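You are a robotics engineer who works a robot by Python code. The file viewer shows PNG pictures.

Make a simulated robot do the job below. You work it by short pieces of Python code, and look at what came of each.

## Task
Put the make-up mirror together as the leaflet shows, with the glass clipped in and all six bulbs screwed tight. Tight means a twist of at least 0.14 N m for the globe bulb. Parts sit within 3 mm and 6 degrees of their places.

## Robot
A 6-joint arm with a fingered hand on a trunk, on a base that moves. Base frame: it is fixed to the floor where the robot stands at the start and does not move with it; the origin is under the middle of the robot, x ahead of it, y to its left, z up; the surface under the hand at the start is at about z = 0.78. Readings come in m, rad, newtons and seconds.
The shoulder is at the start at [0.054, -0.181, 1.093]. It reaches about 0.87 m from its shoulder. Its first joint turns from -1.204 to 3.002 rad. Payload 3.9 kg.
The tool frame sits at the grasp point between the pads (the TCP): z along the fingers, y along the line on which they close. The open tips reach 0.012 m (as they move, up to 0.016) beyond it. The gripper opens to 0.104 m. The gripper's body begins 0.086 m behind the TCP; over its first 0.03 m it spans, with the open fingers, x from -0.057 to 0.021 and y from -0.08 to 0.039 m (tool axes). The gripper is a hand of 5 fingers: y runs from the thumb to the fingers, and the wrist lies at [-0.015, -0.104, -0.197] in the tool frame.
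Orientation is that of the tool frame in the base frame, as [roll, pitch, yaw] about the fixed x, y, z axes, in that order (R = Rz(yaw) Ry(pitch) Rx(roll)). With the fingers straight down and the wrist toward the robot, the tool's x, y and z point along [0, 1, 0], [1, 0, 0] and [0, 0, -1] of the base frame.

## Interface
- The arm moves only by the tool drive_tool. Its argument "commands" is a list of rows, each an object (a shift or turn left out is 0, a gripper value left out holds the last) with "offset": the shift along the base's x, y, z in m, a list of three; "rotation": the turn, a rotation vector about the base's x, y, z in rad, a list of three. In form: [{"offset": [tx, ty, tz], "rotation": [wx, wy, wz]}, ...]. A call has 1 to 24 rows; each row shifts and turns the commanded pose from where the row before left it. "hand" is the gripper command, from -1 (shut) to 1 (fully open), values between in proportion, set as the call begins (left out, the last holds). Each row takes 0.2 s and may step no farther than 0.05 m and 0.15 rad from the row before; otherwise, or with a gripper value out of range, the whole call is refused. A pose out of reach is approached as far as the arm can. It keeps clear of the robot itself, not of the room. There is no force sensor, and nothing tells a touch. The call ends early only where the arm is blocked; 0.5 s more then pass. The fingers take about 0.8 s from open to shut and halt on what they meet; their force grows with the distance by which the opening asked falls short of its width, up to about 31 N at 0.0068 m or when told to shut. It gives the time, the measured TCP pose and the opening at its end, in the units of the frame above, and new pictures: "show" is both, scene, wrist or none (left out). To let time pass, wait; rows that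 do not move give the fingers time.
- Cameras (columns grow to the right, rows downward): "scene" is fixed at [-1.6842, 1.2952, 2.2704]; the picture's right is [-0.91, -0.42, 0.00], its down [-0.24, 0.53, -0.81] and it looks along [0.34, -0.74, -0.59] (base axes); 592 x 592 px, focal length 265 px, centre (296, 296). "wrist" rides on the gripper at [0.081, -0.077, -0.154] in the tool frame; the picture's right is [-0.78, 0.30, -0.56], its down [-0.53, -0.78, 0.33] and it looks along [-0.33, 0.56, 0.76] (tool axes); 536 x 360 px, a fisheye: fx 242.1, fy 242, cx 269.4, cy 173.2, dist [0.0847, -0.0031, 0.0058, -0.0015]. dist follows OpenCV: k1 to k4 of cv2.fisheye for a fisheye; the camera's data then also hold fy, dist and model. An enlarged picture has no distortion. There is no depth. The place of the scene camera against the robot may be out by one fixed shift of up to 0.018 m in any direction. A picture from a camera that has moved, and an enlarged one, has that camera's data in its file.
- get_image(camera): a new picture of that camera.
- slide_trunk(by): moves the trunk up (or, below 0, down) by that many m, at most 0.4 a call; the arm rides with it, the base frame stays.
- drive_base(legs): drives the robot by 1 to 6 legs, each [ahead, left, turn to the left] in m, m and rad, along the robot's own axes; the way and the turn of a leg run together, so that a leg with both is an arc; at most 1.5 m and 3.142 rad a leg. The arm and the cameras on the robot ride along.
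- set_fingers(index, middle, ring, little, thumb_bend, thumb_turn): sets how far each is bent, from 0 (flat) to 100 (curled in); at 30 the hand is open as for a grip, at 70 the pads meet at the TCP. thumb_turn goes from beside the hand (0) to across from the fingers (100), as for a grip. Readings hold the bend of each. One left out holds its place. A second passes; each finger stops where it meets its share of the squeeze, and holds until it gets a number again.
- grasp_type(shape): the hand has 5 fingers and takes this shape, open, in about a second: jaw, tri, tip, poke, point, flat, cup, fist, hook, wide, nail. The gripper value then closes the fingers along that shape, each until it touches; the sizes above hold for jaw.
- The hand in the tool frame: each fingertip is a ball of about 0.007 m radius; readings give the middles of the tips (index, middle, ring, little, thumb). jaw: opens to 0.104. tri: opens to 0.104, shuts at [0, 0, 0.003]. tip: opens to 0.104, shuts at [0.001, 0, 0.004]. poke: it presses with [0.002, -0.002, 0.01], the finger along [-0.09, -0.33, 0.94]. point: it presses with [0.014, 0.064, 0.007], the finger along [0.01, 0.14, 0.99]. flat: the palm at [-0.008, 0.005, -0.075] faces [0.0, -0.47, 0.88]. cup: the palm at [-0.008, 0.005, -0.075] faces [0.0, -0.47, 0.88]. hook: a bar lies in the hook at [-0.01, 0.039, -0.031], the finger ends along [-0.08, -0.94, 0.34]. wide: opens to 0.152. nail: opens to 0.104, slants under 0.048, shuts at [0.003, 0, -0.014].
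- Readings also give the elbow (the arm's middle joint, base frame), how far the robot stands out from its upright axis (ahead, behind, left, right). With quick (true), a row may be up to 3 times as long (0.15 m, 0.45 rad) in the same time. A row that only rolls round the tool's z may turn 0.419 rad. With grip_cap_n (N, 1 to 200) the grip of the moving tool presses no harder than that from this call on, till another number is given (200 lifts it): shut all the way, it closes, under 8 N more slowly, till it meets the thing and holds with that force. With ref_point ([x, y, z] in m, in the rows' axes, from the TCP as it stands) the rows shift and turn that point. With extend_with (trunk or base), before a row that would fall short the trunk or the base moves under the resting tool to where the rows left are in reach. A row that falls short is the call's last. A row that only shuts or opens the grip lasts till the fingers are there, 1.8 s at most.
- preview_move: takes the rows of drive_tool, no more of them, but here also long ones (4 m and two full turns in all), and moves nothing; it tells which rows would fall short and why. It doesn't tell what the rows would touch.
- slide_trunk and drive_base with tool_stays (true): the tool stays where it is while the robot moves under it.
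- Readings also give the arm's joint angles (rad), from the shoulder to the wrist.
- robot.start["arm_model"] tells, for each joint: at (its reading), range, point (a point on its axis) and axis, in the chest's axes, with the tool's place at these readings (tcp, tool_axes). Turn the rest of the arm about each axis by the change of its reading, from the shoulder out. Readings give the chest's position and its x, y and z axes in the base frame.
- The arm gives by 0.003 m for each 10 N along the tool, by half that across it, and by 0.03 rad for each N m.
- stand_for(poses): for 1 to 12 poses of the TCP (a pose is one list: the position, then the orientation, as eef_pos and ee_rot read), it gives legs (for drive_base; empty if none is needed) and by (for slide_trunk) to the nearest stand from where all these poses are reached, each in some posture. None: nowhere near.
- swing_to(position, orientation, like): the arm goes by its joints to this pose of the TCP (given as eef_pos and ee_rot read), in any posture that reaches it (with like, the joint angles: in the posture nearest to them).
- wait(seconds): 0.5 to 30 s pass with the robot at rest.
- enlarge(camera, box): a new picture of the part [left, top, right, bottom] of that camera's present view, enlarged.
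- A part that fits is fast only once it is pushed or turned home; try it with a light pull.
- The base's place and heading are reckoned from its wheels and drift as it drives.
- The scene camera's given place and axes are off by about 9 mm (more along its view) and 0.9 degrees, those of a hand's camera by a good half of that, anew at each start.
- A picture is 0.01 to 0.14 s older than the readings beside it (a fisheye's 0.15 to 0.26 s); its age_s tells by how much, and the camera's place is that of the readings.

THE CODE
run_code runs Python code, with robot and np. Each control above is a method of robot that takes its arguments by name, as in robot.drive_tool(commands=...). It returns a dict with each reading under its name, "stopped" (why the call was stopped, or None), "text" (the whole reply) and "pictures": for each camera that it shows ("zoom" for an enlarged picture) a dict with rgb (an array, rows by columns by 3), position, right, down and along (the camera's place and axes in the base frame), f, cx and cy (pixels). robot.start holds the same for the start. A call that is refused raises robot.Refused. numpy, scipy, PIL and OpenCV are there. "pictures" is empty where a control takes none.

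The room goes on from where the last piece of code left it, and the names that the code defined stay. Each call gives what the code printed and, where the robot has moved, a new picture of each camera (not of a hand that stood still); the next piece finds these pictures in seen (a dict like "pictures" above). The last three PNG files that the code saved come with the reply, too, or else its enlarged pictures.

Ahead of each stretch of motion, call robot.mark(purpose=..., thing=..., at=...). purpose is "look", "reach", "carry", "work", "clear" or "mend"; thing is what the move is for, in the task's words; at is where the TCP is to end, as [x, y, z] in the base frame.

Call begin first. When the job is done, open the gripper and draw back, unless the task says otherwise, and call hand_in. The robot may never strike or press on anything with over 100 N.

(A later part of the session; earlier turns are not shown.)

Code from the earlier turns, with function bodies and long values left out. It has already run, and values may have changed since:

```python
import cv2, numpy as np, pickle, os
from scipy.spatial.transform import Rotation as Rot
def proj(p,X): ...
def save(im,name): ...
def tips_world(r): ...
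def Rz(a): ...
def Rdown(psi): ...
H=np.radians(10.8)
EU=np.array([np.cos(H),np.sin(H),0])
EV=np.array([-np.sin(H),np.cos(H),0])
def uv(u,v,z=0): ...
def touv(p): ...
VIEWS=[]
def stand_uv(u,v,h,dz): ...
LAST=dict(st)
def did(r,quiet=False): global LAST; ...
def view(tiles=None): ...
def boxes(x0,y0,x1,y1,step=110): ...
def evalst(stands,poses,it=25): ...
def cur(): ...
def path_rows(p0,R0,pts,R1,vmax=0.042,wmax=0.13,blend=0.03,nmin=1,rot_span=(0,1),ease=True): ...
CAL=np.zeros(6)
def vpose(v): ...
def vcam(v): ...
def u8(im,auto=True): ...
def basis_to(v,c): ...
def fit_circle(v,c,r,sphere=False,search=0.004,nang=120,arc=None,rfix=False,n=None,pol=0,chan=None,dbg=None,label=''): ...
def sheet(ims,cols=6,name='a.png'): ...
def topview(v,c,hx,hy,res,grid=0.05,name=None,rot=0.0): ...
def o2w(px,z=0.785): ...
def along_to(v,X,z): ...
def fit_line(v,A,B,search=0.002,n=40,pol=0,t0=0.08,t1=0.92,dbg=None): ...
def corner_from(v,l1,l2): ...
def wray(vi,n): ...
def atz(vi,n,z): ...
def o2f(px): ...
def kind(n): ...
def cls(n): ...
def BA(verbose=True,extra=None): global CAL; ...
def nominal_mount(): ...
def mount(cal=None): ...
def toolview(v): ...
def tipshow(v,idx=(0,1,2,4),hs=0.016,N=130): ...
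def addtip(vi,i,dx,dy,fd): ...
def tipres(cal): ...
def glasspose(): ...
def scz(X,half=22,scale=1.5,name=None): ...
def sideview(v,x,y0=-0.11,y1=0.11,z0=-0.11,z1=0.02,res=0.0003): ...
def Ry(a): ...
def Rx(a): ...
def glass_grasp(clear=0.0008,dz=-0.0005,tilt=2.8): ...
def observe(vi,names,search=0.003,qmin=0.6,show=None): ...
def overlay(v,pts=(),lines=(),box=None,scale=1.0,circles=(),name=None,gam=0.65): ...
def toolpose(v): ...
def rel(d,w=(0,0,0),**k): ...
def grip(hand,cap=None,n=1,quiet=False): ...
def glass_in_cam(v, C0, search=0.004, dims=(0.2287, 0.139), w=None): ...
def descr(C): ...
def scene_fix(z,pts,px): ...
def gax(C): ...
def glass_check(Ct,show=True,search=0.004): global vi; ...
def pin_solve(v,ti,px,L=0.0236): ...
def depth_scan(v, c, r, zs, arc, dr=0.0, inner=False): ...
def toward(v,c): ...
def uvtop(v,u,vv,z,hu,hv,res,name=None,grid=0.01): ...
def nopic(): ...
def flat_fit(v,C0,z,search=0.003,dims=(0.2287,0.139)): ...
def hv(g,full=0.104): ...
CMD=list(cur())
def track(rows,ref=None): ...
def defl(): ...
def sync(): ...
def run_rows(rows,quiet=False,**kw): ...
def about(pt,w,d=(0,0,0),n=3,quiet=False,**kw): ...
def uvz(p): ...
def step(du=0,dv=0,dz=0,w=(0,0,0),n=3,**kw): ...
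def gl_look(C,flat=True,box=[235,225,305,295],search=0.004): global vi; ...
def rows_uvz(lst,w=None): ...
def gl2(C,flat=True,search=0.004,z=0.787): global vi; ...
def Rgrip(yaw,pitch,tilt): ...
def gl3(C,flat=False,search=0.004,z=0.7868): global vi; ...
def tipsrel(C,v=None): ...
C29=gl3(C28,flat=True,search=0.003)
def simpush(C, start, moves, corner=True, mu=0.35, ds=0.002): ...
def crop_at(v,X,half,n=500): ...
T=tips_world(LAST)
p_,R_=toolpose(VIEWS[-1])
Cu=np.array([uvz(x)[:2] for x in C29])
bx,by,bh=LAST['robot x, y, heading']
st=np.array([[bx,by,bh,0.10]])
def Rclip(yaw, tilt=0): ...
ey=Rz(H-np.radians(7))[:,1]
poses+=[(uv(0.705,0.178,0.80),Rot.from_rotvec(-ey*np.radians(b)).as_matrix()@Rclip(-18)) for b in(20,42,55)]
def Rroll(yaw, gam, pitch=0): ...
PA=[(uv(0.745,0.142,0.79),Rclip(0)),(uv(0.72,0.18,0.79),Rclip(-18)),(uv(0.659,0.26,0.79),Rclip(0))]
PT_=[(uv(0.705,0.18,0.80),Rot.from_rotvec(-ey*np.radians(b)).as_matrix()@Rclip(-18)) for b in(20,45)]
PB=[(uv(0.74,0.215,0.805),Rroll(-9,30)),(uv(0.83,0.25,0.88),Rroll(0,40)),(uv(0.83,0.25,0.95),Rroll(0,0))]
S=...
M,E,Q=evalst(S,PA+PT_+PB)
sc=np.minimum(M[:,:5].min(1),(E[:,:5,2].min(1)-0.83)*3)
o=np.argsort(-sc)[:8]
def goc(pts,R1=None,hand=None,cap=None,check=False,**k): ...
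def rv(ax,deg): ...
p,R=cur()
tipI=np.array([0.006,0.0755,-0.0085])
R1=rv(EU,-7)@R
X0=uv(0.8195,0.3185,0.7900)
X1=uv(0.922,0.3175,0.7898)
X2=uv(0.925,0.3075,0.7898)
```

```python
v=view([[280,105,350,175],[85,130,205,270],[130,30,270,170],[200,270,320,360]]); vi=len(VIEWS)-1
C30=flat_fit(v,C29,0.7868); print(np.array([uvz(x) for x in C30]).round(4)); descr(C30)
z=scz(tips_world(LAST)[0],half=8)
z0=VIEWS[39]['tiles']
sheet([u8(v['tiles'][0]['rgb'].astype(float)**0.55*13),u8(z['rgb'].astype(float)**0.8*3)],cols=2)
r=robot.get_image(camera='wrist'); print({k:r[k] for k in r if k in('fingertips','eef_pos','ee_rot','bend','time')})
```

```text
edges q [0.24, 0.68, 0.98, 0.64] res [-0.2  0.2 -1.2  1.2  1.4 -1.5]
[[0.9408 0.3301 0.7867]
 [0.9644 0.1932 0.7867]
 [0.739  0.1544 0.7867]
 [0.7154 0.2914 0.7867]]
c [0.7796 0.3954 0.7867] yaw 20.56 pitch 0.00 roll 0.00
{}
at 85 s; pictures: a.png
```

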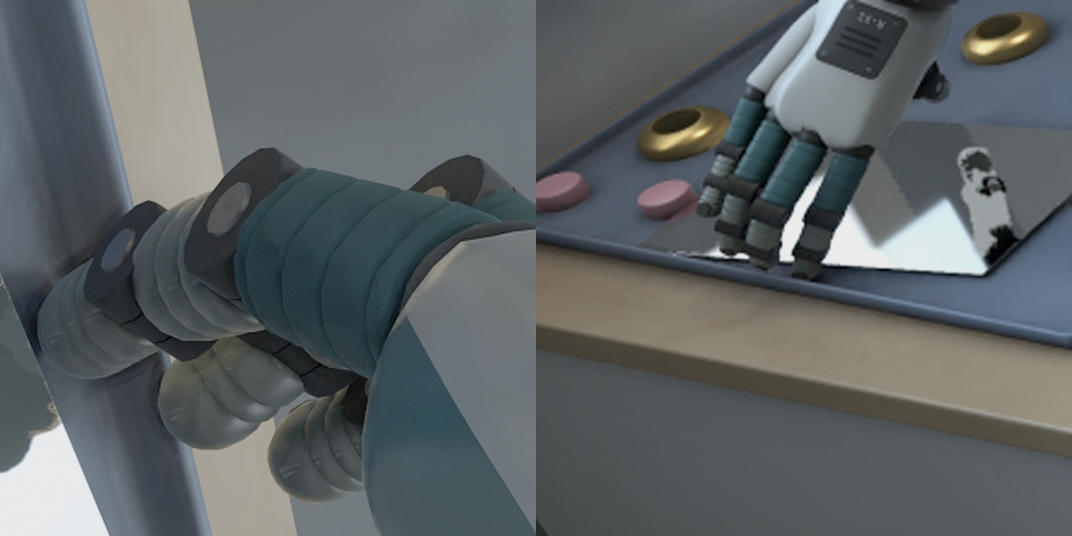

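```python
step(0,-0.003,0.003,w=EU*0.012,n=2)
print(np.array([uvz(t) for t in tips_world(LAST)]).round(4),LAST['fingertips'],LAST['bend'])
nopic()
```

```text
t 85.6 stop None pos [0.784, 0.3995, 0.799] rot [-2.989, 0.559, -2.659] gap 0.1355 q [0.691, -0.019, 0.0, 1.253, 0.393, -1.274, -1.531] base [0.1493, 0.1324, 0.658] elbow [0.4527, 0.1466, 0.9478]
  defl uvz mm [-0.   1.5 -1.5] rot [ 0.0108  0.004  -0.0026]
[[0.8221 0.3127 0.7905]
 [0.8348 0.3205 0.802 ]
 [0.8463 0.3244 0.8121]
 [0.8496 0.3236 0.8379]
 [0.8568 0.172  0.8148]] [[0.0066, 0.071, -0.0049], [-0.0118, 0.0744, -0.0076], [-0.0274, 0.0745, -0.0098], [-0.0436, 0.0697, -0.0296], [0.0001, -0.0758, -0.0073]] [24.0, 21.0, 19.0, 11.0, 0.0, 100.0]
at 86 s; pictures: scene, wrist, a.png
```

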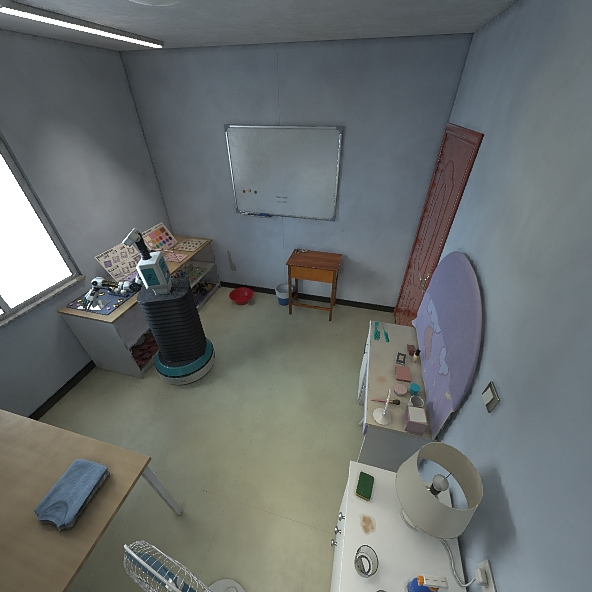

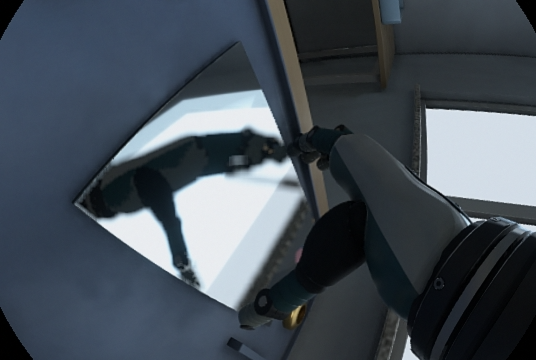

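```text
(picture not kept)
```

```python
sync(); p,R=cur(); tipI=np.array([0.0064,0.0712,-0.0052])
v=view([[85,130,205,270],[130,30,270,170],[200,270,320,360]]); C31=flat_fit(v,C30,0.7868); Cu=np.array([uvz(x)[:2] for x in C31]); print(Cu.round(4))
for cor in(True,False):
    o=simpush(Cu,(0.822,0.3135),[(0.092,0.0),(0.003,-0.008)],cor); t,K=o[-1]; print(cor,'%.1f'%t,K.round(3).tolist())
R1=rv(EV,-5)@R
X1=uv(0.914,0.3135,0.7903); X2=uv(0.917,0.3065,0.7903)
goc([X1-R1@tipI,X2-R1@tipI],R1,check='only',vmax=0.02,blend=0.01)
nopic()
```

```text
edges q [0.24, 0.8, 0.94, 0.42] res [ 0.1 -0.1 -0.2  0.2  0.1  0. ]
[[0.9409 0.3269]
 [0.9643 0.1899]
 [0.7389 0.1513]
 [0.7155 0.2883]]
True 4.4 [[0.954, 0.302], [0.965, 0.163], [0.737, 0.146], [0.726, 0.285]]
False 2.0 [[0.955, 0.301], [0.959, 0.162], [0.731, 0.154], [0.726, 0.293]]
7 every row is in reach
fingertips at the last pose, as now bent (base frame): [[0.844, 0.472, 0.79], [0.854, 0.482, 0.801], [0.864, 0.488, 0.813], [0.865, 0.488, 0.839], [0.903, 0.34, 0.817]]
at 86 s; pictures: scene, wrist, a.png
```

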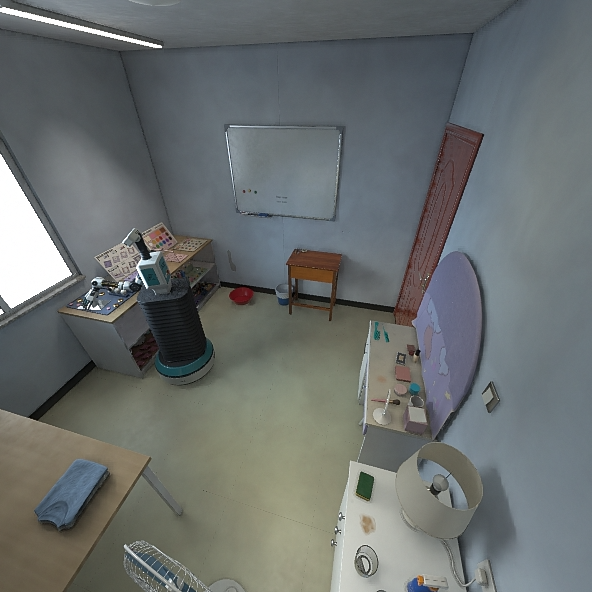

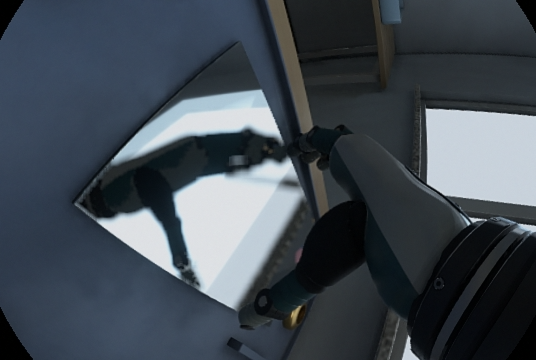

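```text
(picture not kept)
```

```python
X1=uv(0.912,0.3135,0.7903); X2=uv(0.917,0.3095,0.7903)
robot.mark(purpose='mend',thing='glass (turn it toward the rib)',at=[float(x) for x in X2-R1@tipI])
goc([X1-R1@tipI,X2-R1@tipI],R1,vmax=0.018,blend=0.01)
print(np.array([uvz(t) for t in tips_world(LAST)]).round(4),LAST['fingertips'],LAST['bend'])
def boxat(X,half):
    c=proj(seen['wrist'] if False else VIEWS[-1]['cam'],np.array(X)); return c
v=view(); save(cv2.resize(u8(v['cam']['rgb'].astype(float)**0.7*5),None,fx=2,fy=2,interpolation=cv2.INTER_CUBIC),'a.png')
```

```text
t 87.6 stop None pos [0.8774, 0.4136, 0.8002] rot [-2.949, 0.642, -2.639] gap 0.1359 q [1.047, 0.052, 0.0, 0.592, 0.506, -0.949, -1.766] base [0.1493, 0.1324, 0.658] elbow [0.5252, 0.1724, 1.0378]
  n 7
  defl uvz mm [ 0.2 -0.2 -0.3] rot [-0.0065 -0.0018 -0.0029]
[[0.9161 0.3123 0.7905]
 [0.9292 0.3169 0.8018]
 [0.9397 0.3208 0.8129]
 [0.94   0.3217 0.8387]
 [0.9495 0.1684 0.8175]] [[0.0061, 0.0742, -0.0068], [-0.0118, 0.0744, -0.0076], [-0.0274, 0.0745, -0.0098], [-0.0433, 0.0713, -0.0299], [0.0001, -0.0758, -0.0073]] [21.0, 21.0, 19.0, 10.0, 0.0, 100.0]
at 88 s; pictures: scene, wrist, a.png
```

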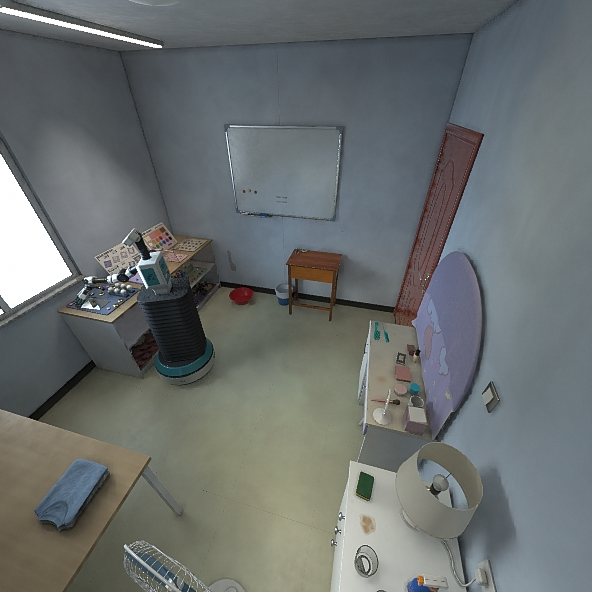

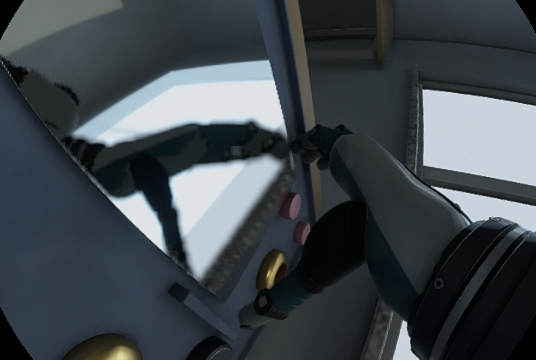

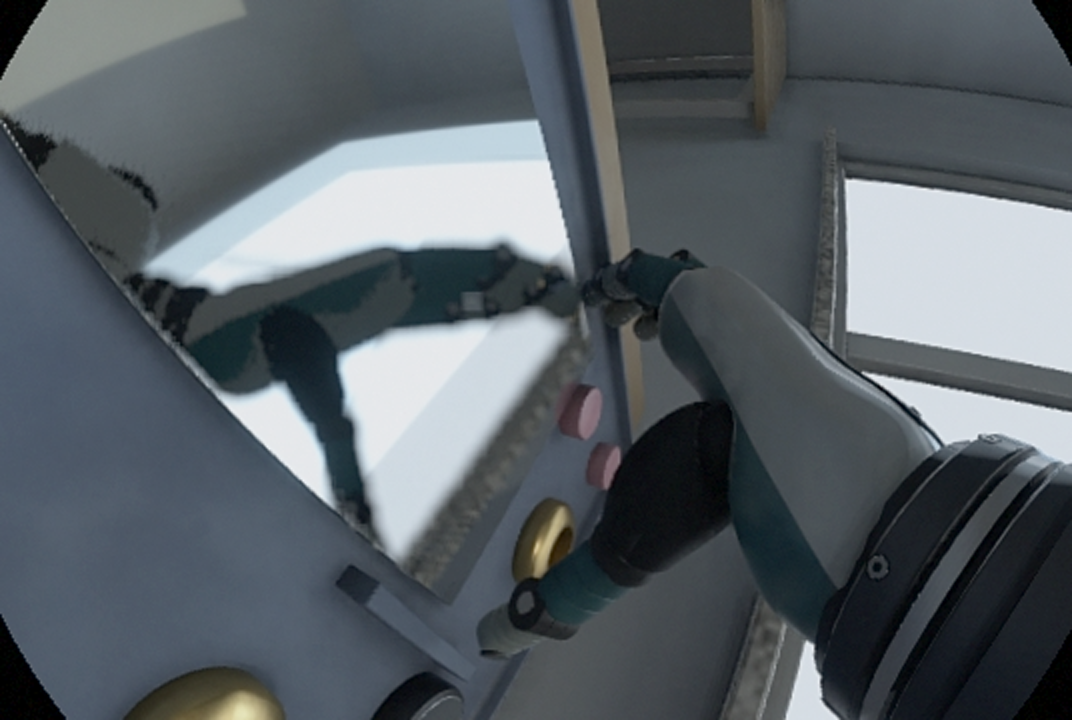

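```python
v=view([[150,250,260,360],[60,130,190,260],[230,130,330,230],[230,0,330,100],[0,40,120,160],[200,200,300,300]]); vi=len(VIEWS)-1
K=np.array([[0.954,0.306],[0.963,0.167],[0.735,0.152],[0.726,0.291]])
C32=flat_fit(v,np.array([uv(a,b,0.7868) for a,b in K]),0.7868,search=0.005); print(np.array([uvz(x) for x in C32]).round(4)); descr(C32)
a=uvtop(v,0.945,0.16,0.7868,0.06,0.04,0.00015,grid=0.01); b=uvtop(v,0.945,0.16,0.7947,0.06,0.04,0.00015,grid=0.01)
sheet([u8(a.astype(float)*2.2),u8(b.astype(float)*2.2)],cols=2)
save(u8(v['tiles'][0]['rgb'].astype(float)**0.6*12),'b.png')
```

```text
edges q [0.2, 0.66, None, 0.56] res [0.1 0.1 0.1 0.2]
[[0.952  0.3091 0.7879]
 [0.9645 0.1706 0.7879]
 [0.7367 0.1501 0.7879]
 [0.7242 0.2885 0.7879]]
c [0.7864 0.3837 0.7879] yaw 15.95 pitch 0.00 roll 0.00
at 88 s; pictures: a.png, b.png
```

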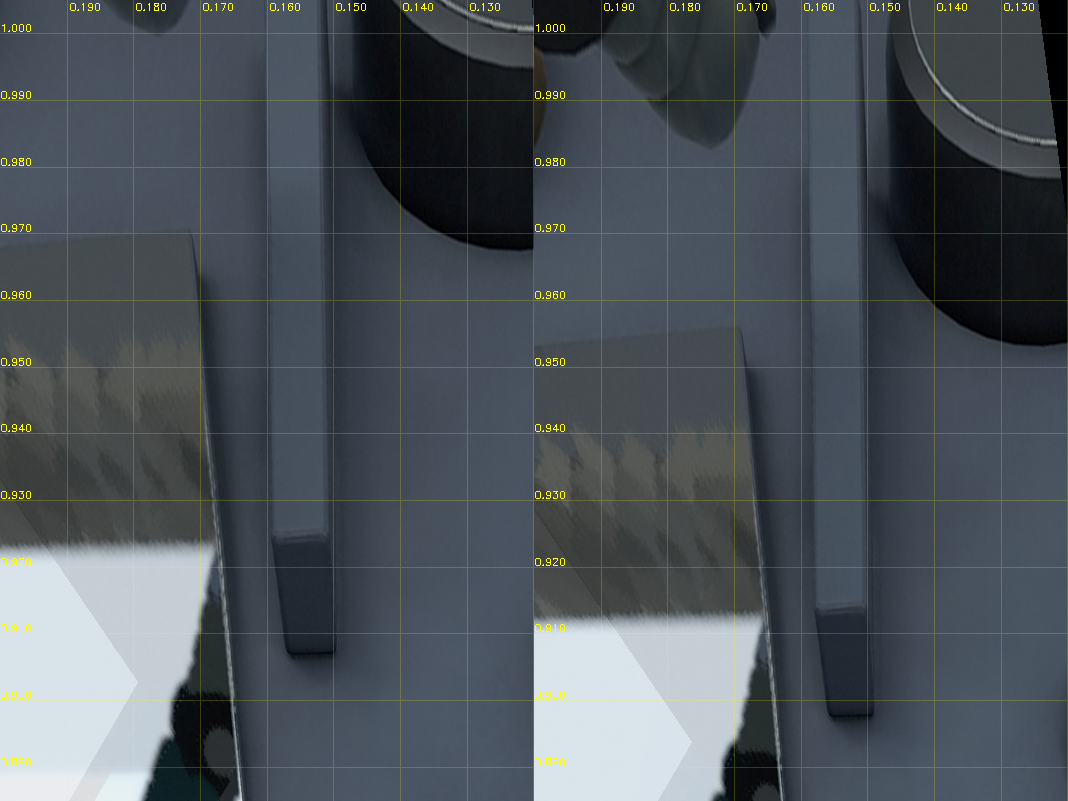

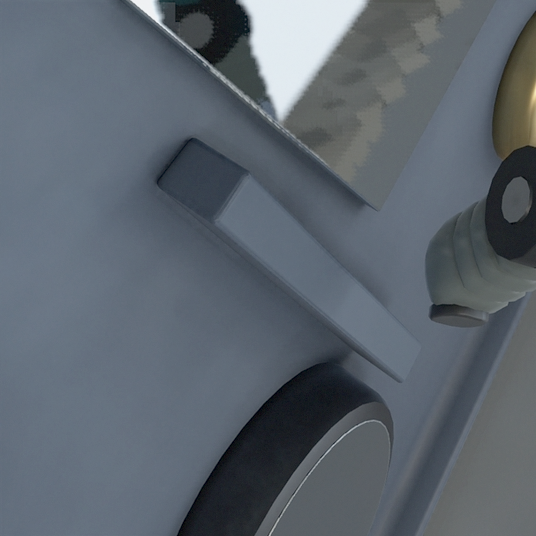

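```python
robot.mark(purpose='mend',thing='glass (turn it toward the rib)',at=[float(x) for x in cur()[0]+uv(-0.002,-0.0075,0)])
step(-0.002,-0.0075,0,n=2)
print(np.array([uvz(t) for t in tips_world(LAST)]).round(4),LAST['fingertips'],LAST['bend'])
v=view([[150,250,260,360],[60,130,190,260],[230,130,330,230],[230,0,330,100],[0,40,120,160],[200,200,300,300]]); vi=len(VIEWS)-1
K=np.array([[0.957,0.301],[0.964,0.162],[0.736,0.150],[0.729,0.289]])
C33=flat_fit(v,np.array([uv(a,b,0.7868) for a,b in K]),0.7868,search=0.005); print(np.array([uvz(x) for x in C33]).round(4)); descr(C33)
a=uvtop(v,0.945,0.16,0.7868,0.06,0.04,0.00015,grid=0.01); b=uvtop(v,0.945,0.16,0.7947,0.06,0.04,0.00015,grid=0.01)
sheet([u8(a.astype(float)*2.2),u8(b.astype(float)*2.2)],cols=2)
```

```text
t 88.2 stop None pos [0.8774, 0.4071, 0.8001] rot [-2.949, 0.642, -2.641] gap 0.1365 q [1.007, 0.061, 0.0, 0.667, 0.504, -0.983, -1.751] base [0.1493, 0.1324, 0.658] elbow [0.5215, 0.1657, 1.0286]
  defl uvz mm [ 1.   0.9 -0.4] rot [-0.0065 -0.0018 -0.0049]
[[0.915  0.3059 0.7904]
 [0.9281 0.3105 0.8017]
 [0.9386 0.3144 0.8128]
 [0.939  0.3153 0.8386]
 [0.9481 0.162  0.8174]] [[0.0061, 0.0742, -0.0068], [-0.0118, 0.0744, -0.0076], [-0.0274, 0.0745, -0.0098], [-0.0433, 0.0713, -0.0299], [0.0001, -0.0758, -0.0073]] [22.0, 21.0, 19.0, 10.0, 0.0, 100.0]
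edges q [0.96, 0.56, None, 0.52] res [ 0.3 -0.3 -0.8  1.   1.6 -1.3]
[[0.9545 0.3007 0.7879]
 [0.9648 0.162  0.7879]
 [0.7368 0.1451 0.7879]
 [0.7265 0.2837 0.7879]]
c [0.7889 0.3774 0.7879] yaw 15.06 pitch 0.00 roll 0.00
at 88 s; pictures: scene, wrist, a.png
```

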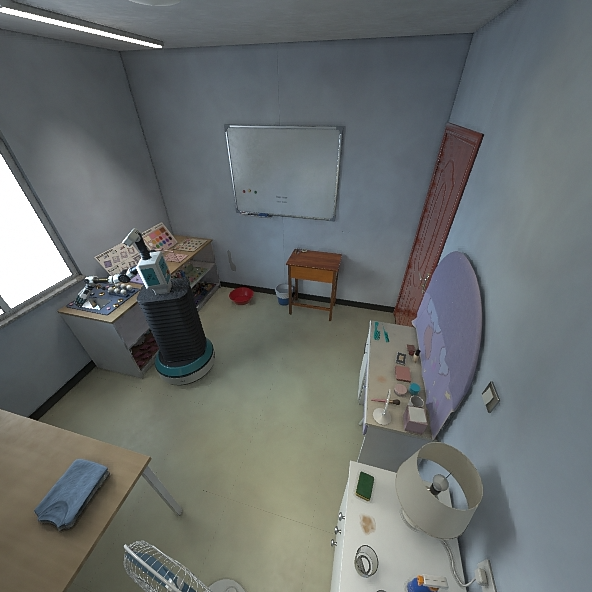

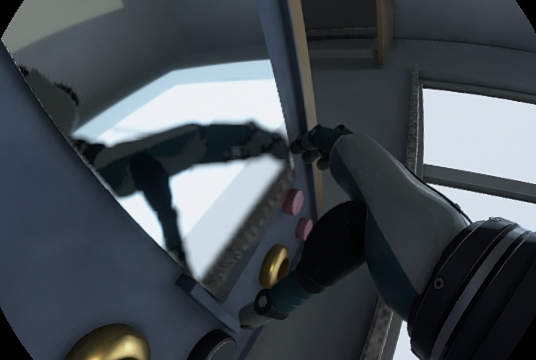

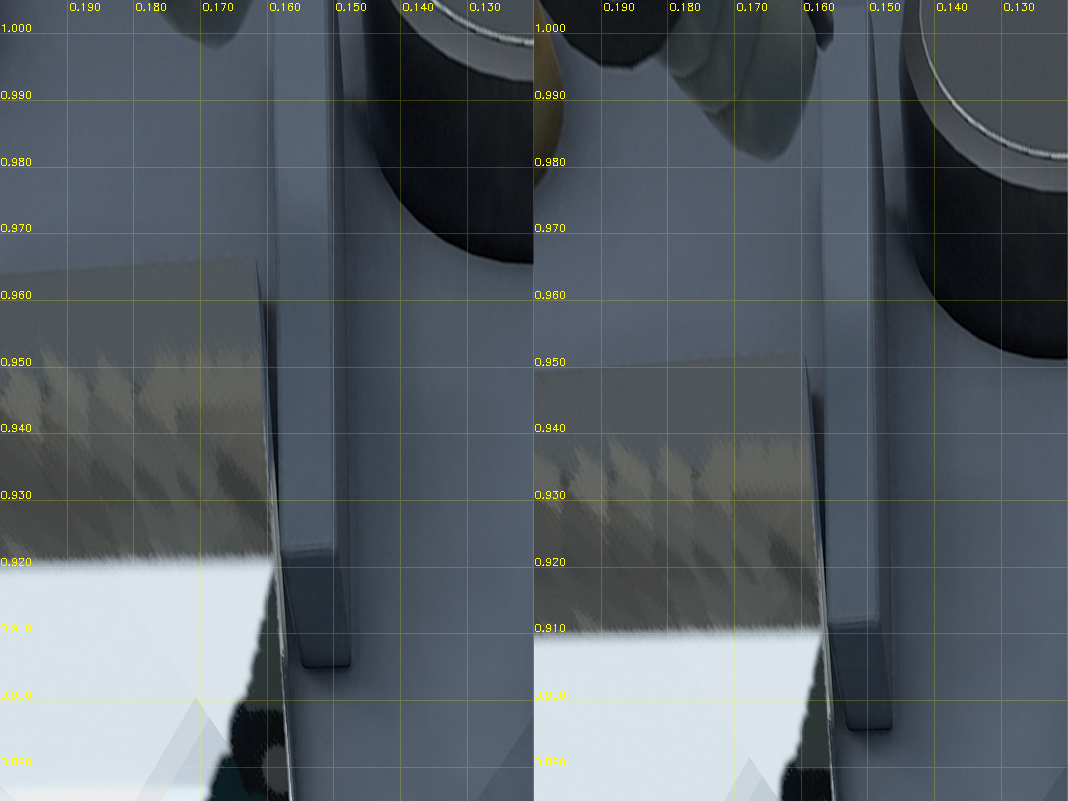

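```python
bu,bv=touv(np.r_[LAST['robot x, y, heading'][:2],0]); print(bu,bv,np.degrees(LAST['robot x, y, heading'][2]-H))
PA=[(uv(0.659,0.26,0.79),Rclip(y)) for y in(0,20,40)]+[(uv(0.745,0.132,0.79),Rclip(0)),(uv(0.725,0.18,0.79),Rclip(-18))]
for h in(26.9,35,42,50):
  for dz in(0.15,0.2):
    S=stand_uv(bu,bv,h,dz)[None]; o=[]
    for ps in PA+PT_+PB:
        M,E,Q=evalst(S,[ps]); o.append('%.2f/%.2f'%(M[0,0],E[0,0,2]))
    print(h,dz,' '.join(o))
a=uvtop(v,0.80,0.06,0.8355,0.2,0.08,0.0005,grid=0.01,name='a.png')
```

```text
0.17146477258494314 0.1020788017288297 26.900622919608168
26.9 0.15 -1.00/0.00 -1.00/0.00 0.04/0.95 0.29/0.94 0.12/0.96 0.03/0.94 0.13/0.93 0.46/0.96 -1.00/0.00 0.19/1.11
26.9 0.2 -1.00/0.00 0.01/1.00 0.08/1.00 0.31/0.99 0.16/1.00 0.09/0.99 0.18/0.98 0.34/1.01 -1.00/0.00 0.09/1.17
35 0.15 0.03/0.95 0.09/0.94 0.19/0.93 0.46/0.93 0.26/0.94 0.15/0.93 0.21/0.92 0.52/0.96 0.19/1.04 0.32/1.07
35 0.2 0.08/0.99 0.13/0.99 0.21/0.98 0.45/0.98 0.28/0.99 0.19/0.98 0.25/0.97 0.41/1.01 -1.00/0.00 0.25/1.12
42 0.15 0.15/0.93 0.22/0.93 0.33/0.92 0.62/0.93 0.39/0.93 0.26/0.92 0.29/0.92 0.56/0.98 0.28/1.03 0.35/1.05
42 0.2 0.18/0.98 0.24/0.97 0.34/0.97 0.56/0.98 0.39/0.98 0.29/0.97 0.32/0.97 0.46/1.02 0.07/1.10 0.35/1.10
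50 0.15 0.29/0.92 0.38/0.92 0.51/0.92 0.67/0.95 0.49/0.92 0.40/0.92 0.39/0.92 0.60/1.03 0.34/1.04 0.44/1.05
50 0.2 0.31/0.97 0.38/0.97 0.49/0.97 0.61/0.99 0.54/0.97 0.41/0.97 0.39/0.97 0.50/1.05 0.20/1.09 0.44/1.09
at 88 s; pictures: a.png
```

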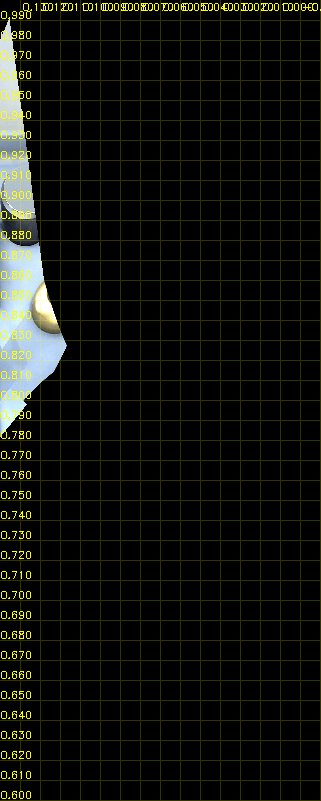

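```python
sync(); p,R=cur()
tgt=uv(0.685,0.245,0.835); Rt=Rclip(40)
goc([p+uv(-0.01,0.0,0.045),tgt+uv(0.05,0,0.012),tgt],Rt,check='only',rot_span=(0.12,1))
```

```text
13 would fall short: row 10, 11, 12, 13 (row 10: the arm would meet the robot's body; short by 0.013 m and 0.07 rad; no clear posture reaches the last pose from here; it does with the base 0.0 m ahead and 0.1 to the left; it does with the tool turned by [0.157, 0.209, 0.0] rad about the base axes; with extend_with the robot looks for a place from which the rows are in reach)
fingertips at the last pose, as now bent (base frame): [[0.669, 0.428, 0.842], [0.683, 0.418, 0.842], [0.695, 0.408, 0.845], [0.706, 0.394, 0.865], [0.579, 0.308, 0.842]]
at 88 s; pictures: scene, wrist
```

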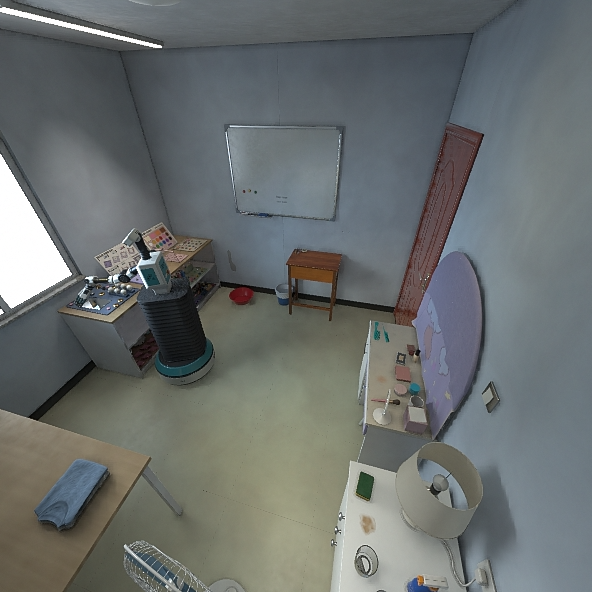

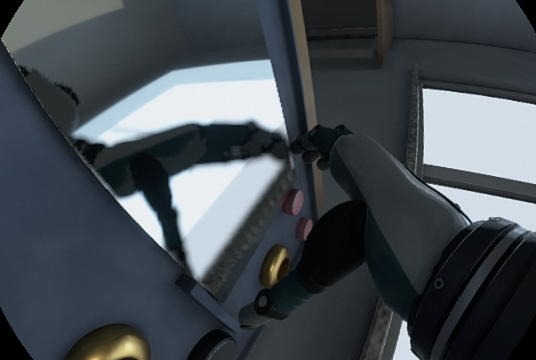

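```python
tgt=uv(0.745,0.23,0.835); Rt=Rclip(50)
rows=path_rows(*CMD,[p+uv(-0.01,0.0,0.04),tgt],Rt,rot_span=(0.15,1))
t=robot.preview_move(commands=rows)['text']; print(t)
if t.startswith('every'):
    robot.mark(purpose='mend',thing='clip (as a pusher for the glass edge)',at=[float(x) for x in tgt])
    goc([p+uv(-0.01,0.0,0.04),tgt],Rt,rot_span=(0.15,1),hand=hv(0.07,0.152))
    did(robot.slide_trunk(by=0.05))
    did(robot.drive_base(legs=[[0,0,float(np.radians(22))]],tool_stays=True))
    did(robot.grasp_type(shape='tri')); sync()
    print(LAST['fingertips'],LAST['bend'],uvz(cur()[0]))
```

```text
every row is in reach
fingertips at the last pose, as now bent (base frame): [[0.719, 0.431, 0.842], [0.735, 0.424, 0.842], [0.749, 0.416, 0.845], [0.762, 0.404, 0.865], [0.652, 0.297, 0.842]]
t 91.1 stop None pos [0.6887, 0.3634, 0.8354] rot [-3.139, 0.003, 2.631] gap 0.0631 q [0.504, -0.129, 0.0, 1.682, 0.11, -1.52, -0.356] base [0.1493, 0.1324, 0.658] elbow [0.3884, 0.1414, 0.9098]
  n 12
  defl uvz mm [-0.4 -2.1  0.4] rot [-0.0039 -0.0006 -0.001 ]
t 92.4 stop None pos [0.6895, 0.3641, 0.8832] rot [-3.138, 0.002, 2.635] gap 0.0709 q [0.492, -0.122, 0.0, 1.639, 0.113, -1.499, -0.358] base [0.1492, 0.1324, 0.658] elbow [0.3906, 0.1365, 0.9675]
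t 95.9 stop None pos [0.6882, 0.3642, 0.8853] rot [-3.14, -0.002, 2.641] gap 0.0709 q [0.122, 0.538, 0.0, 1.99, 0.475, -1.388, 0.188] base [0.1529, 0.135, 1.041] elbow [0.4911, 0.0199, 0.97]
t 96.8 stop None pos [0.6882, 0.3642, 0.8855] rot [3.141, -0.002, 2.641] gap 0.0963 q [0.124, 0.538, 0.0, 1.99, 0.475, -1.388, 0.188] base [0.1529, 0.135, 1.041] elbow [0.4911, 0.0199, 0.97]
[[0.0087, 0.0572, 0.0019], [-0.0091, 0.0589, 0.0039], [-0.0249, -0.0076, -0.051], [-0.0352, -0.0106, -0.0554], [-0.0003, -0.0586, 0.0014]] [32.0, 30.0, 92.0, 93.0, 33.0, 98.0] [0.7443 0.2288 0.8855]
at 97 s; pictures: scene, wrist
```

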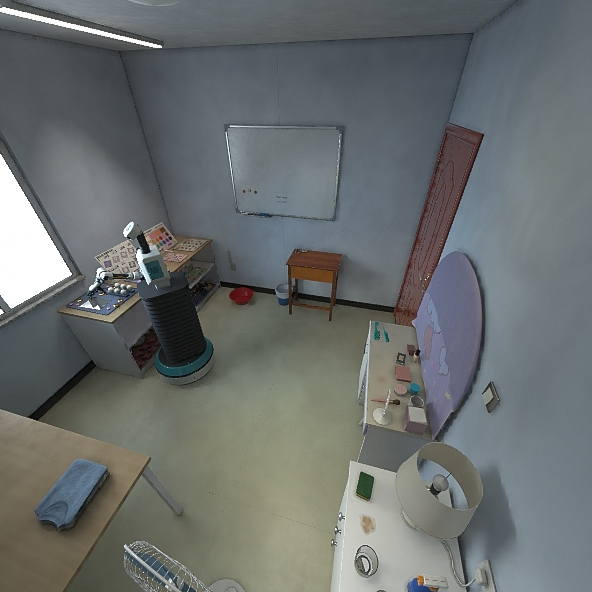

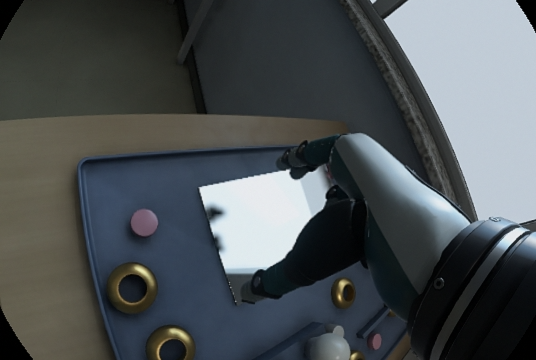

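```python
STAND=2
v=view(boxes(70,120,380,360,110)); vi=len(VIEWS)-1
a=uvtop(v,0.78,0.21,0.7868,0.2,0.2,0.0004,grid=0.02,name='a.png')
print(CAL.keys() if isinstance(CAL,dict) else CAL)
```

```text
[ 0.0054 -0.0005  0.0058 -0.0043 -0.002  -0.0047]
at 100 s; pictures: a.png
```

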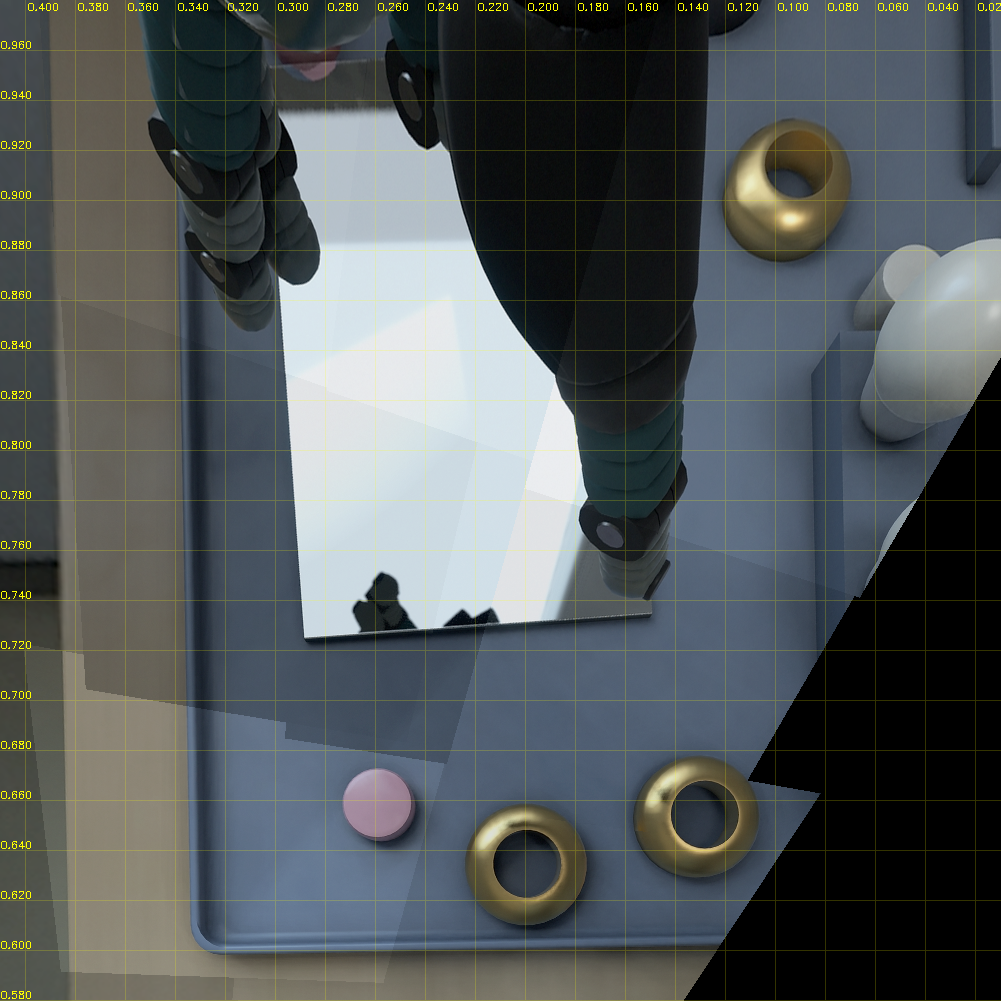

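```python
dbg=[]; f=fit_circle(v,uv(0.659,0.259,0.7948),0.01305,search=0.004,dbg=dbg); print(uvz(f['c']),f['r'],f['q'])
P,Rc=vpose(v); print('by size',uvz(P+(Rc@f['ray'])*0.01305/f['ang']))
K=np.array([[0.954,0.303],[0.963,0.164],[0.734,0.149],[0.725,0.288]])
C34=flat_fit(v,np.array([uv(a,b,0.7868) for a,b in K]),0.7868,search=0.003); print(np.array([uvz(x) for x in C34]).round(4))
cD=f['c'].copy(); Rp=Rclip(20)
tgt=np.r_[cD[:2],0.820]
sync(); goc([tgt+[0,0,0.025],tgt],Rp,check='only')
robot.mark(purpose='mend',thing='clip (as a pusher for the glass edge)',at=[float(cD[0]),float(cD[1]),0.795])
goc([tgt+[0,0,0.025],tgt],Rp,hand=hv(0.046))
print(LAST['fingertips'])
v=view([[200,150,300,250]]); vi=len(VIEWS)-1
f=fit_circle(v,cD,0.01305,search=0.003,dbg=dbg); print(uvz(f['c']),f['r'],f['q']); 
p_,R_=toolpose(v); print('tool',uvz(p_),'clip in tool',(f['c']-p_)@R_)
save(u8(v['tiles'][0]['rgb'].astype(float)**0.7*5),'a.png')
```

```text
[0.658  0.2582 0.7948] 0.013166217200629642 0.9416666666666667
by size [0.6577 0.2579 0.797 ]
edges q [0.42, 0.26, 0.64, 0.74] res [-2.4 -0.9  1.4  2.8 -0.7 -1.4  2.8  1.3]
[[0.9515 0.3038 0.7891]
 [0.9616 0.1652 0.7891]
 [0.7335 0.1487 0.7891]
 [0.7234 0.2873 0.7891]]
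6 would fall short: row 5, 6 (row 5: the arm would meet the robot's body; short by 0.004 m and 0.017 rad; the last pose is in reach with the trunk moved by -0.35 m; with extend_with the robot looks for a place from which the rows are in reach)
fingertips at the last pose, as now bent (base frame): [[0.643, 0.414, 0.816], [0.653, 0.4, 0.815], [0.605, 0.352, 0.874], [0.61, 0.342, 0.88], [0.546, 0.346, 0.818]]
t 103.5 stop None pos [0.6, 0.3741, 0.8327] rot [-3.136, -0.002, 2.173] gap 0.0443 q [0.047, -0.033, 0.0, 1.984, -0.291, -1.408, 0.391] base [0.1529, 0.135, 1.041] elbow [0.3263, 0.0957, 0.9206]
  n 6
  defl uvz mm [ 1.5 -3.2 12.7] rot [-0.0002  0.0059  0.0646]
[[0.0079, 0.0279, 0.0045], [-0.0089, 0.0297, 0.0037], [-0.0255, -0.0071, -0.0564], [-0.037, -0.0082, -0.0614], [0.0003, -0.0297, 0.0037]]
[0.6575 0.2572 0.7948] 0.012917957505883981 0.9333333333333333
tool [0.6591 0.2551 0.8326] clip in tool [ 0.0026 -0.0005  0.0378]
at 103 s; pictures: scene, wrist, a.png
```

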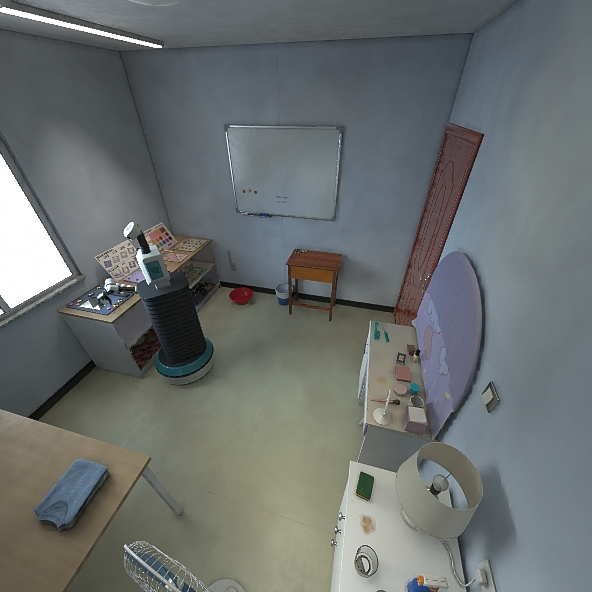

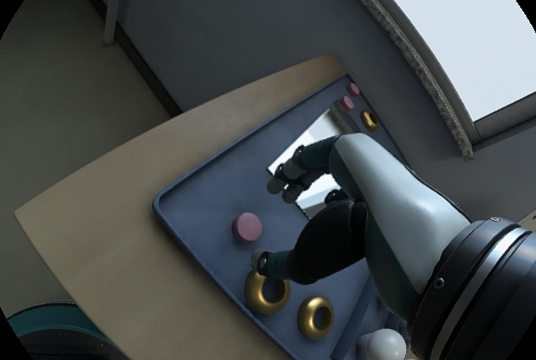

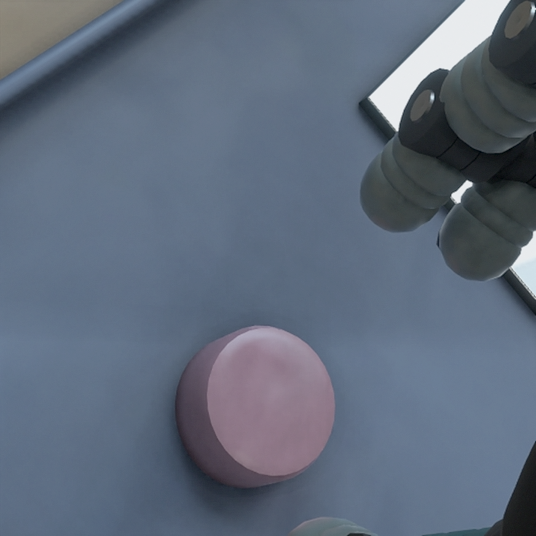

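```python
sync()
def prev(seq,start=None,show=True):
    p0,R0=start or CMD; rows=[]
    for p1,R1 in seq:
        rows.append(dict(offset=[float(x) for x in p1-p0],rotation=[float(x) for x in Rot.from_matrix(R1@R0.T).as_rotvec()])); p0,R0=p1,R1
    t=robot.preview_move(commands=rows)['text'].split('\n')[0]
    if show: print(t[:260])
    return t.startswith('every')
cD=f['c'].copy()
for y in(30,35,40,50): print(y,end=' '); prev([(np.r_[cD[:2],0.82],Rclip(y)),(np.r_[cD[:2],0.793],Rclip(y))])
up=(uv(0.70,0.2,0.83),Rclip(25))
for y in(0,-10,-18,-25): print(y,end=' '); prev([up,(uv(0.742,0.135,0.793),Rclip(0)),(uv(0.725,0.19,0.793),Rclip(y))])
for b in(10,20,30,45): print('tilt',b,end=' '); prev([up,(uv(0.725,0.19,0.793),Rclip(-12)),(uv(0.715,0.19,0.80),rv(ey,-b)@Rclip(-12))])
```

```text
30 would fall short: row 2 (row 2: the arm would meet the robot's body; short by 0.003 m and 0.0 rad; the last pose is in reach with the trunk moved by -0.05 m; with extend_with the robot looks for a place from which the rows are in reach)
35 every row is in reach
40 every row is in reach
50 every row is in reach
0 every row is in reach
-10 every row is in reach
-18 every row is in reach
-25 every row is in reach
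tilt 10 every row is in reach
tilt 20 would fall short: row 3 (row 3: the arm would meet the robot's body; short by 0.003 m and 0.087 rad; another posture of the arm reaches the last pose; with extend_with the robot looks for a place from which the rows are in reach)
tilt 30 would fall short: row 3 (row 3: the arm would meet the robot's body; short by 0.005 m and 0.227 rad; another posture of the arm reaches the last pose; with extend_with the robot looks for a place from which the rows are in reach)
tilt 45 would fall short: row 3 (row 3: the arm would meet the robot's body; short by 0.007 m and 0.489 rad; another posture of the arm reaches the last pose; with extend_with the robot looks for a place from which the rows are in reach)
at 103 s; pictures: scene, wrist
```

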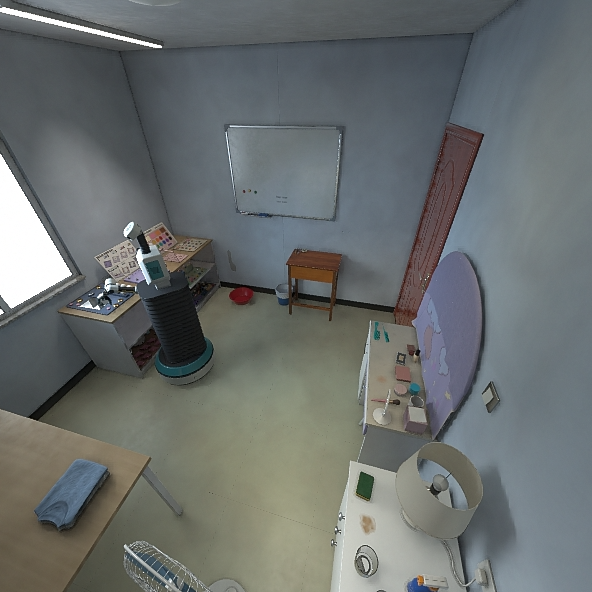

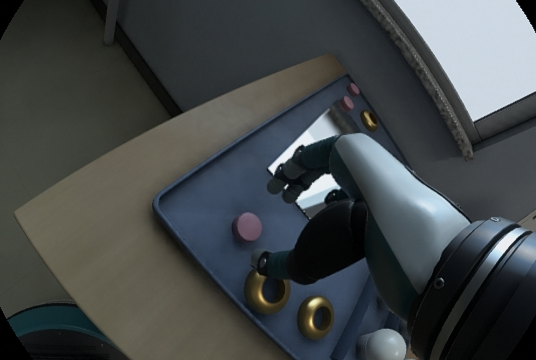

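```python
Rp=Rclip(38); tgt=np.r_[cD[:2],0.7952]-Rp@np.array([-0.0003,0.001,0])
robot.mark(purpose='mend',thing='clip (as a pusher for the glass edge)',at=[float(x) for x in tgt])
goc([tgt+[0,0,0.02],tgt],Rp,rot_span=(0,0.6),vmax=0.015)
v=view([[215,160,305,280]]); vi=len(VIEWS)-1
f=fit_circle(v,cD,0.01305,search=0.003); p_,R_=toolpose(v); print('tool',uvz(p_),'clip in tool',(f['c']-p_)@R_,f['q'],f['r'])
print(np.array([uvz(t) for t in tips_world(LAST)]).round(4))
save(u8(v['tiles'][0]['rgb'].astype(float)**0.7*5),'a.png')
```

```text
t 104.8 stop None pos [0.5958, 0.3772, 0.7963] rot [3.141, 0.0, 2.42] gap 0.0449 q [-0.012, 0.044, 0.0, 1.943, -0.089, -1.269, 0.208] base [0.1529, 0.135, 1.041] elbow [0.3385, 0.0667, 0.917]
  n 5
  defl uvz mm [-0.6  2.1  1.1] rot [ 0.0004 -0.0005 -0.0025]
tool [0.6563 0.2586 0.7974] clip in tool [-0.001   0.0003  0.0026] 0.9333333333333333 0.012945835264794663
[[0.674  0.2833 0.7921]
 [0.6846 0.2709 0.7919]
 [0.6655 0.2356 0.8515]
 [0.6717 0.2255 0.8587]
 [0.6318 0.2402 0.7936]]
at 105 s; pictures: scene, wrist, a.png
```

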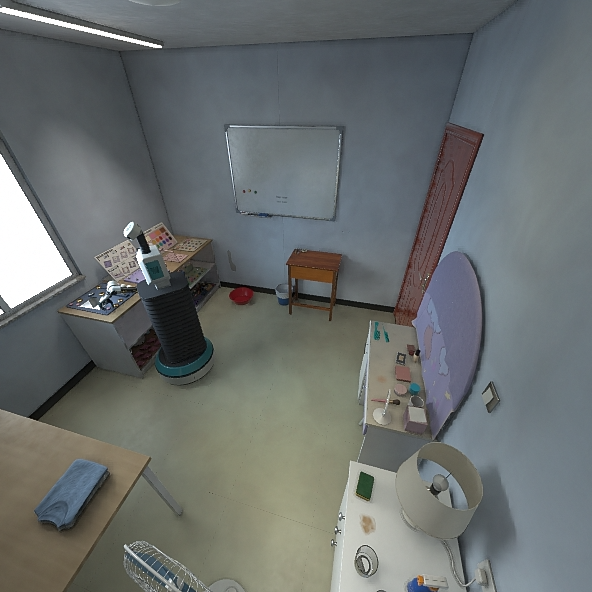

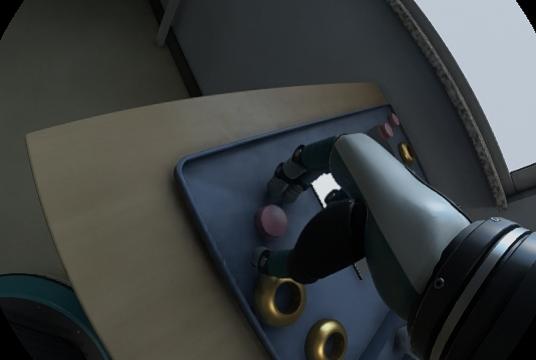

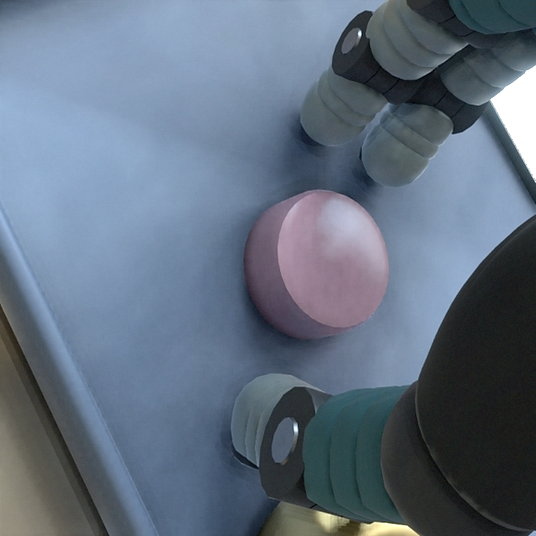

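```python
step(0.0005,-0.0005,-0.0016,n=1)
grip(-1,cap=25)
v=view([[215,160,305,280]]); vi=len(VIEWS)-1
f=fit_circle(v,cD,0.01305,search=0.003); p_,R_=toolpose(v); print('tool',uvz(p_),'clip in tool',(f['c']-p_)@R_,f['q'],f['r'])
print(np.array([uvz(t) for t in tips_world(LAST)]).round(4)); defl()
save(u8(v['tiles'][0]['rgb'].astype(float)**0.7*5),'a.png')
```

```text
t 105.4 stop None pos [0.5959, 0.3779, 0.797] rot [3.139, -0.002, 2.42] gap 0.046 q [-0.01, 0.047, 0.0, 1.939, -0.086, -1.264, 0.211] base [0.1529, 0.135, 1.041] elbow [0.3372, 0.0692, 0.9162]
  defl uvz mm [-0.9  3.3  3.4] rot [ 0.0032 -0.0008 -0.0025]
t 106.3 stop None pos [0.5958, 0.3776, 0.7973] rot [3.139, -0.002, 2.42] gap 0.0276 q [-0.01, 0.047, 0.0, 1.941, -0.084, -1.265, 0.211] base [0.1529, 0.135, 1.041] elbow [0.3372, 0.0692, 0.9162]
  tips [[0.0091, 0.0216, 0.0035], [-0.0084, 0.0197, 0.0041], [-0.0243, -0.0067, -0.0552], [-0.036, -0.008, -0.0624], [-0.0002, -0.0243, 0.0033]] [59.0, 61.0, 95.0, 96.0, 58.0, 100.0]
tool [0.6578 0.2595 0.7969] clip in tool [-0.0013  0.0005  0.0021] 0.9166666666666666 0.013021633251340498
[[0.6675 0.2797 0.7939]
 [0.6767 0.2647 0.7932]
 [0.6656 0.2358 0.8524]
 [0.6717 0.2257 0.8596]
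 [0.6369 0.2442 0.7939]]
  defl uvz mm [-1.1  3.   3.7] rot [ 0.0032 -0.0008 -0.0025]
at 106 s; pictures: scene, wrist, a.png
```

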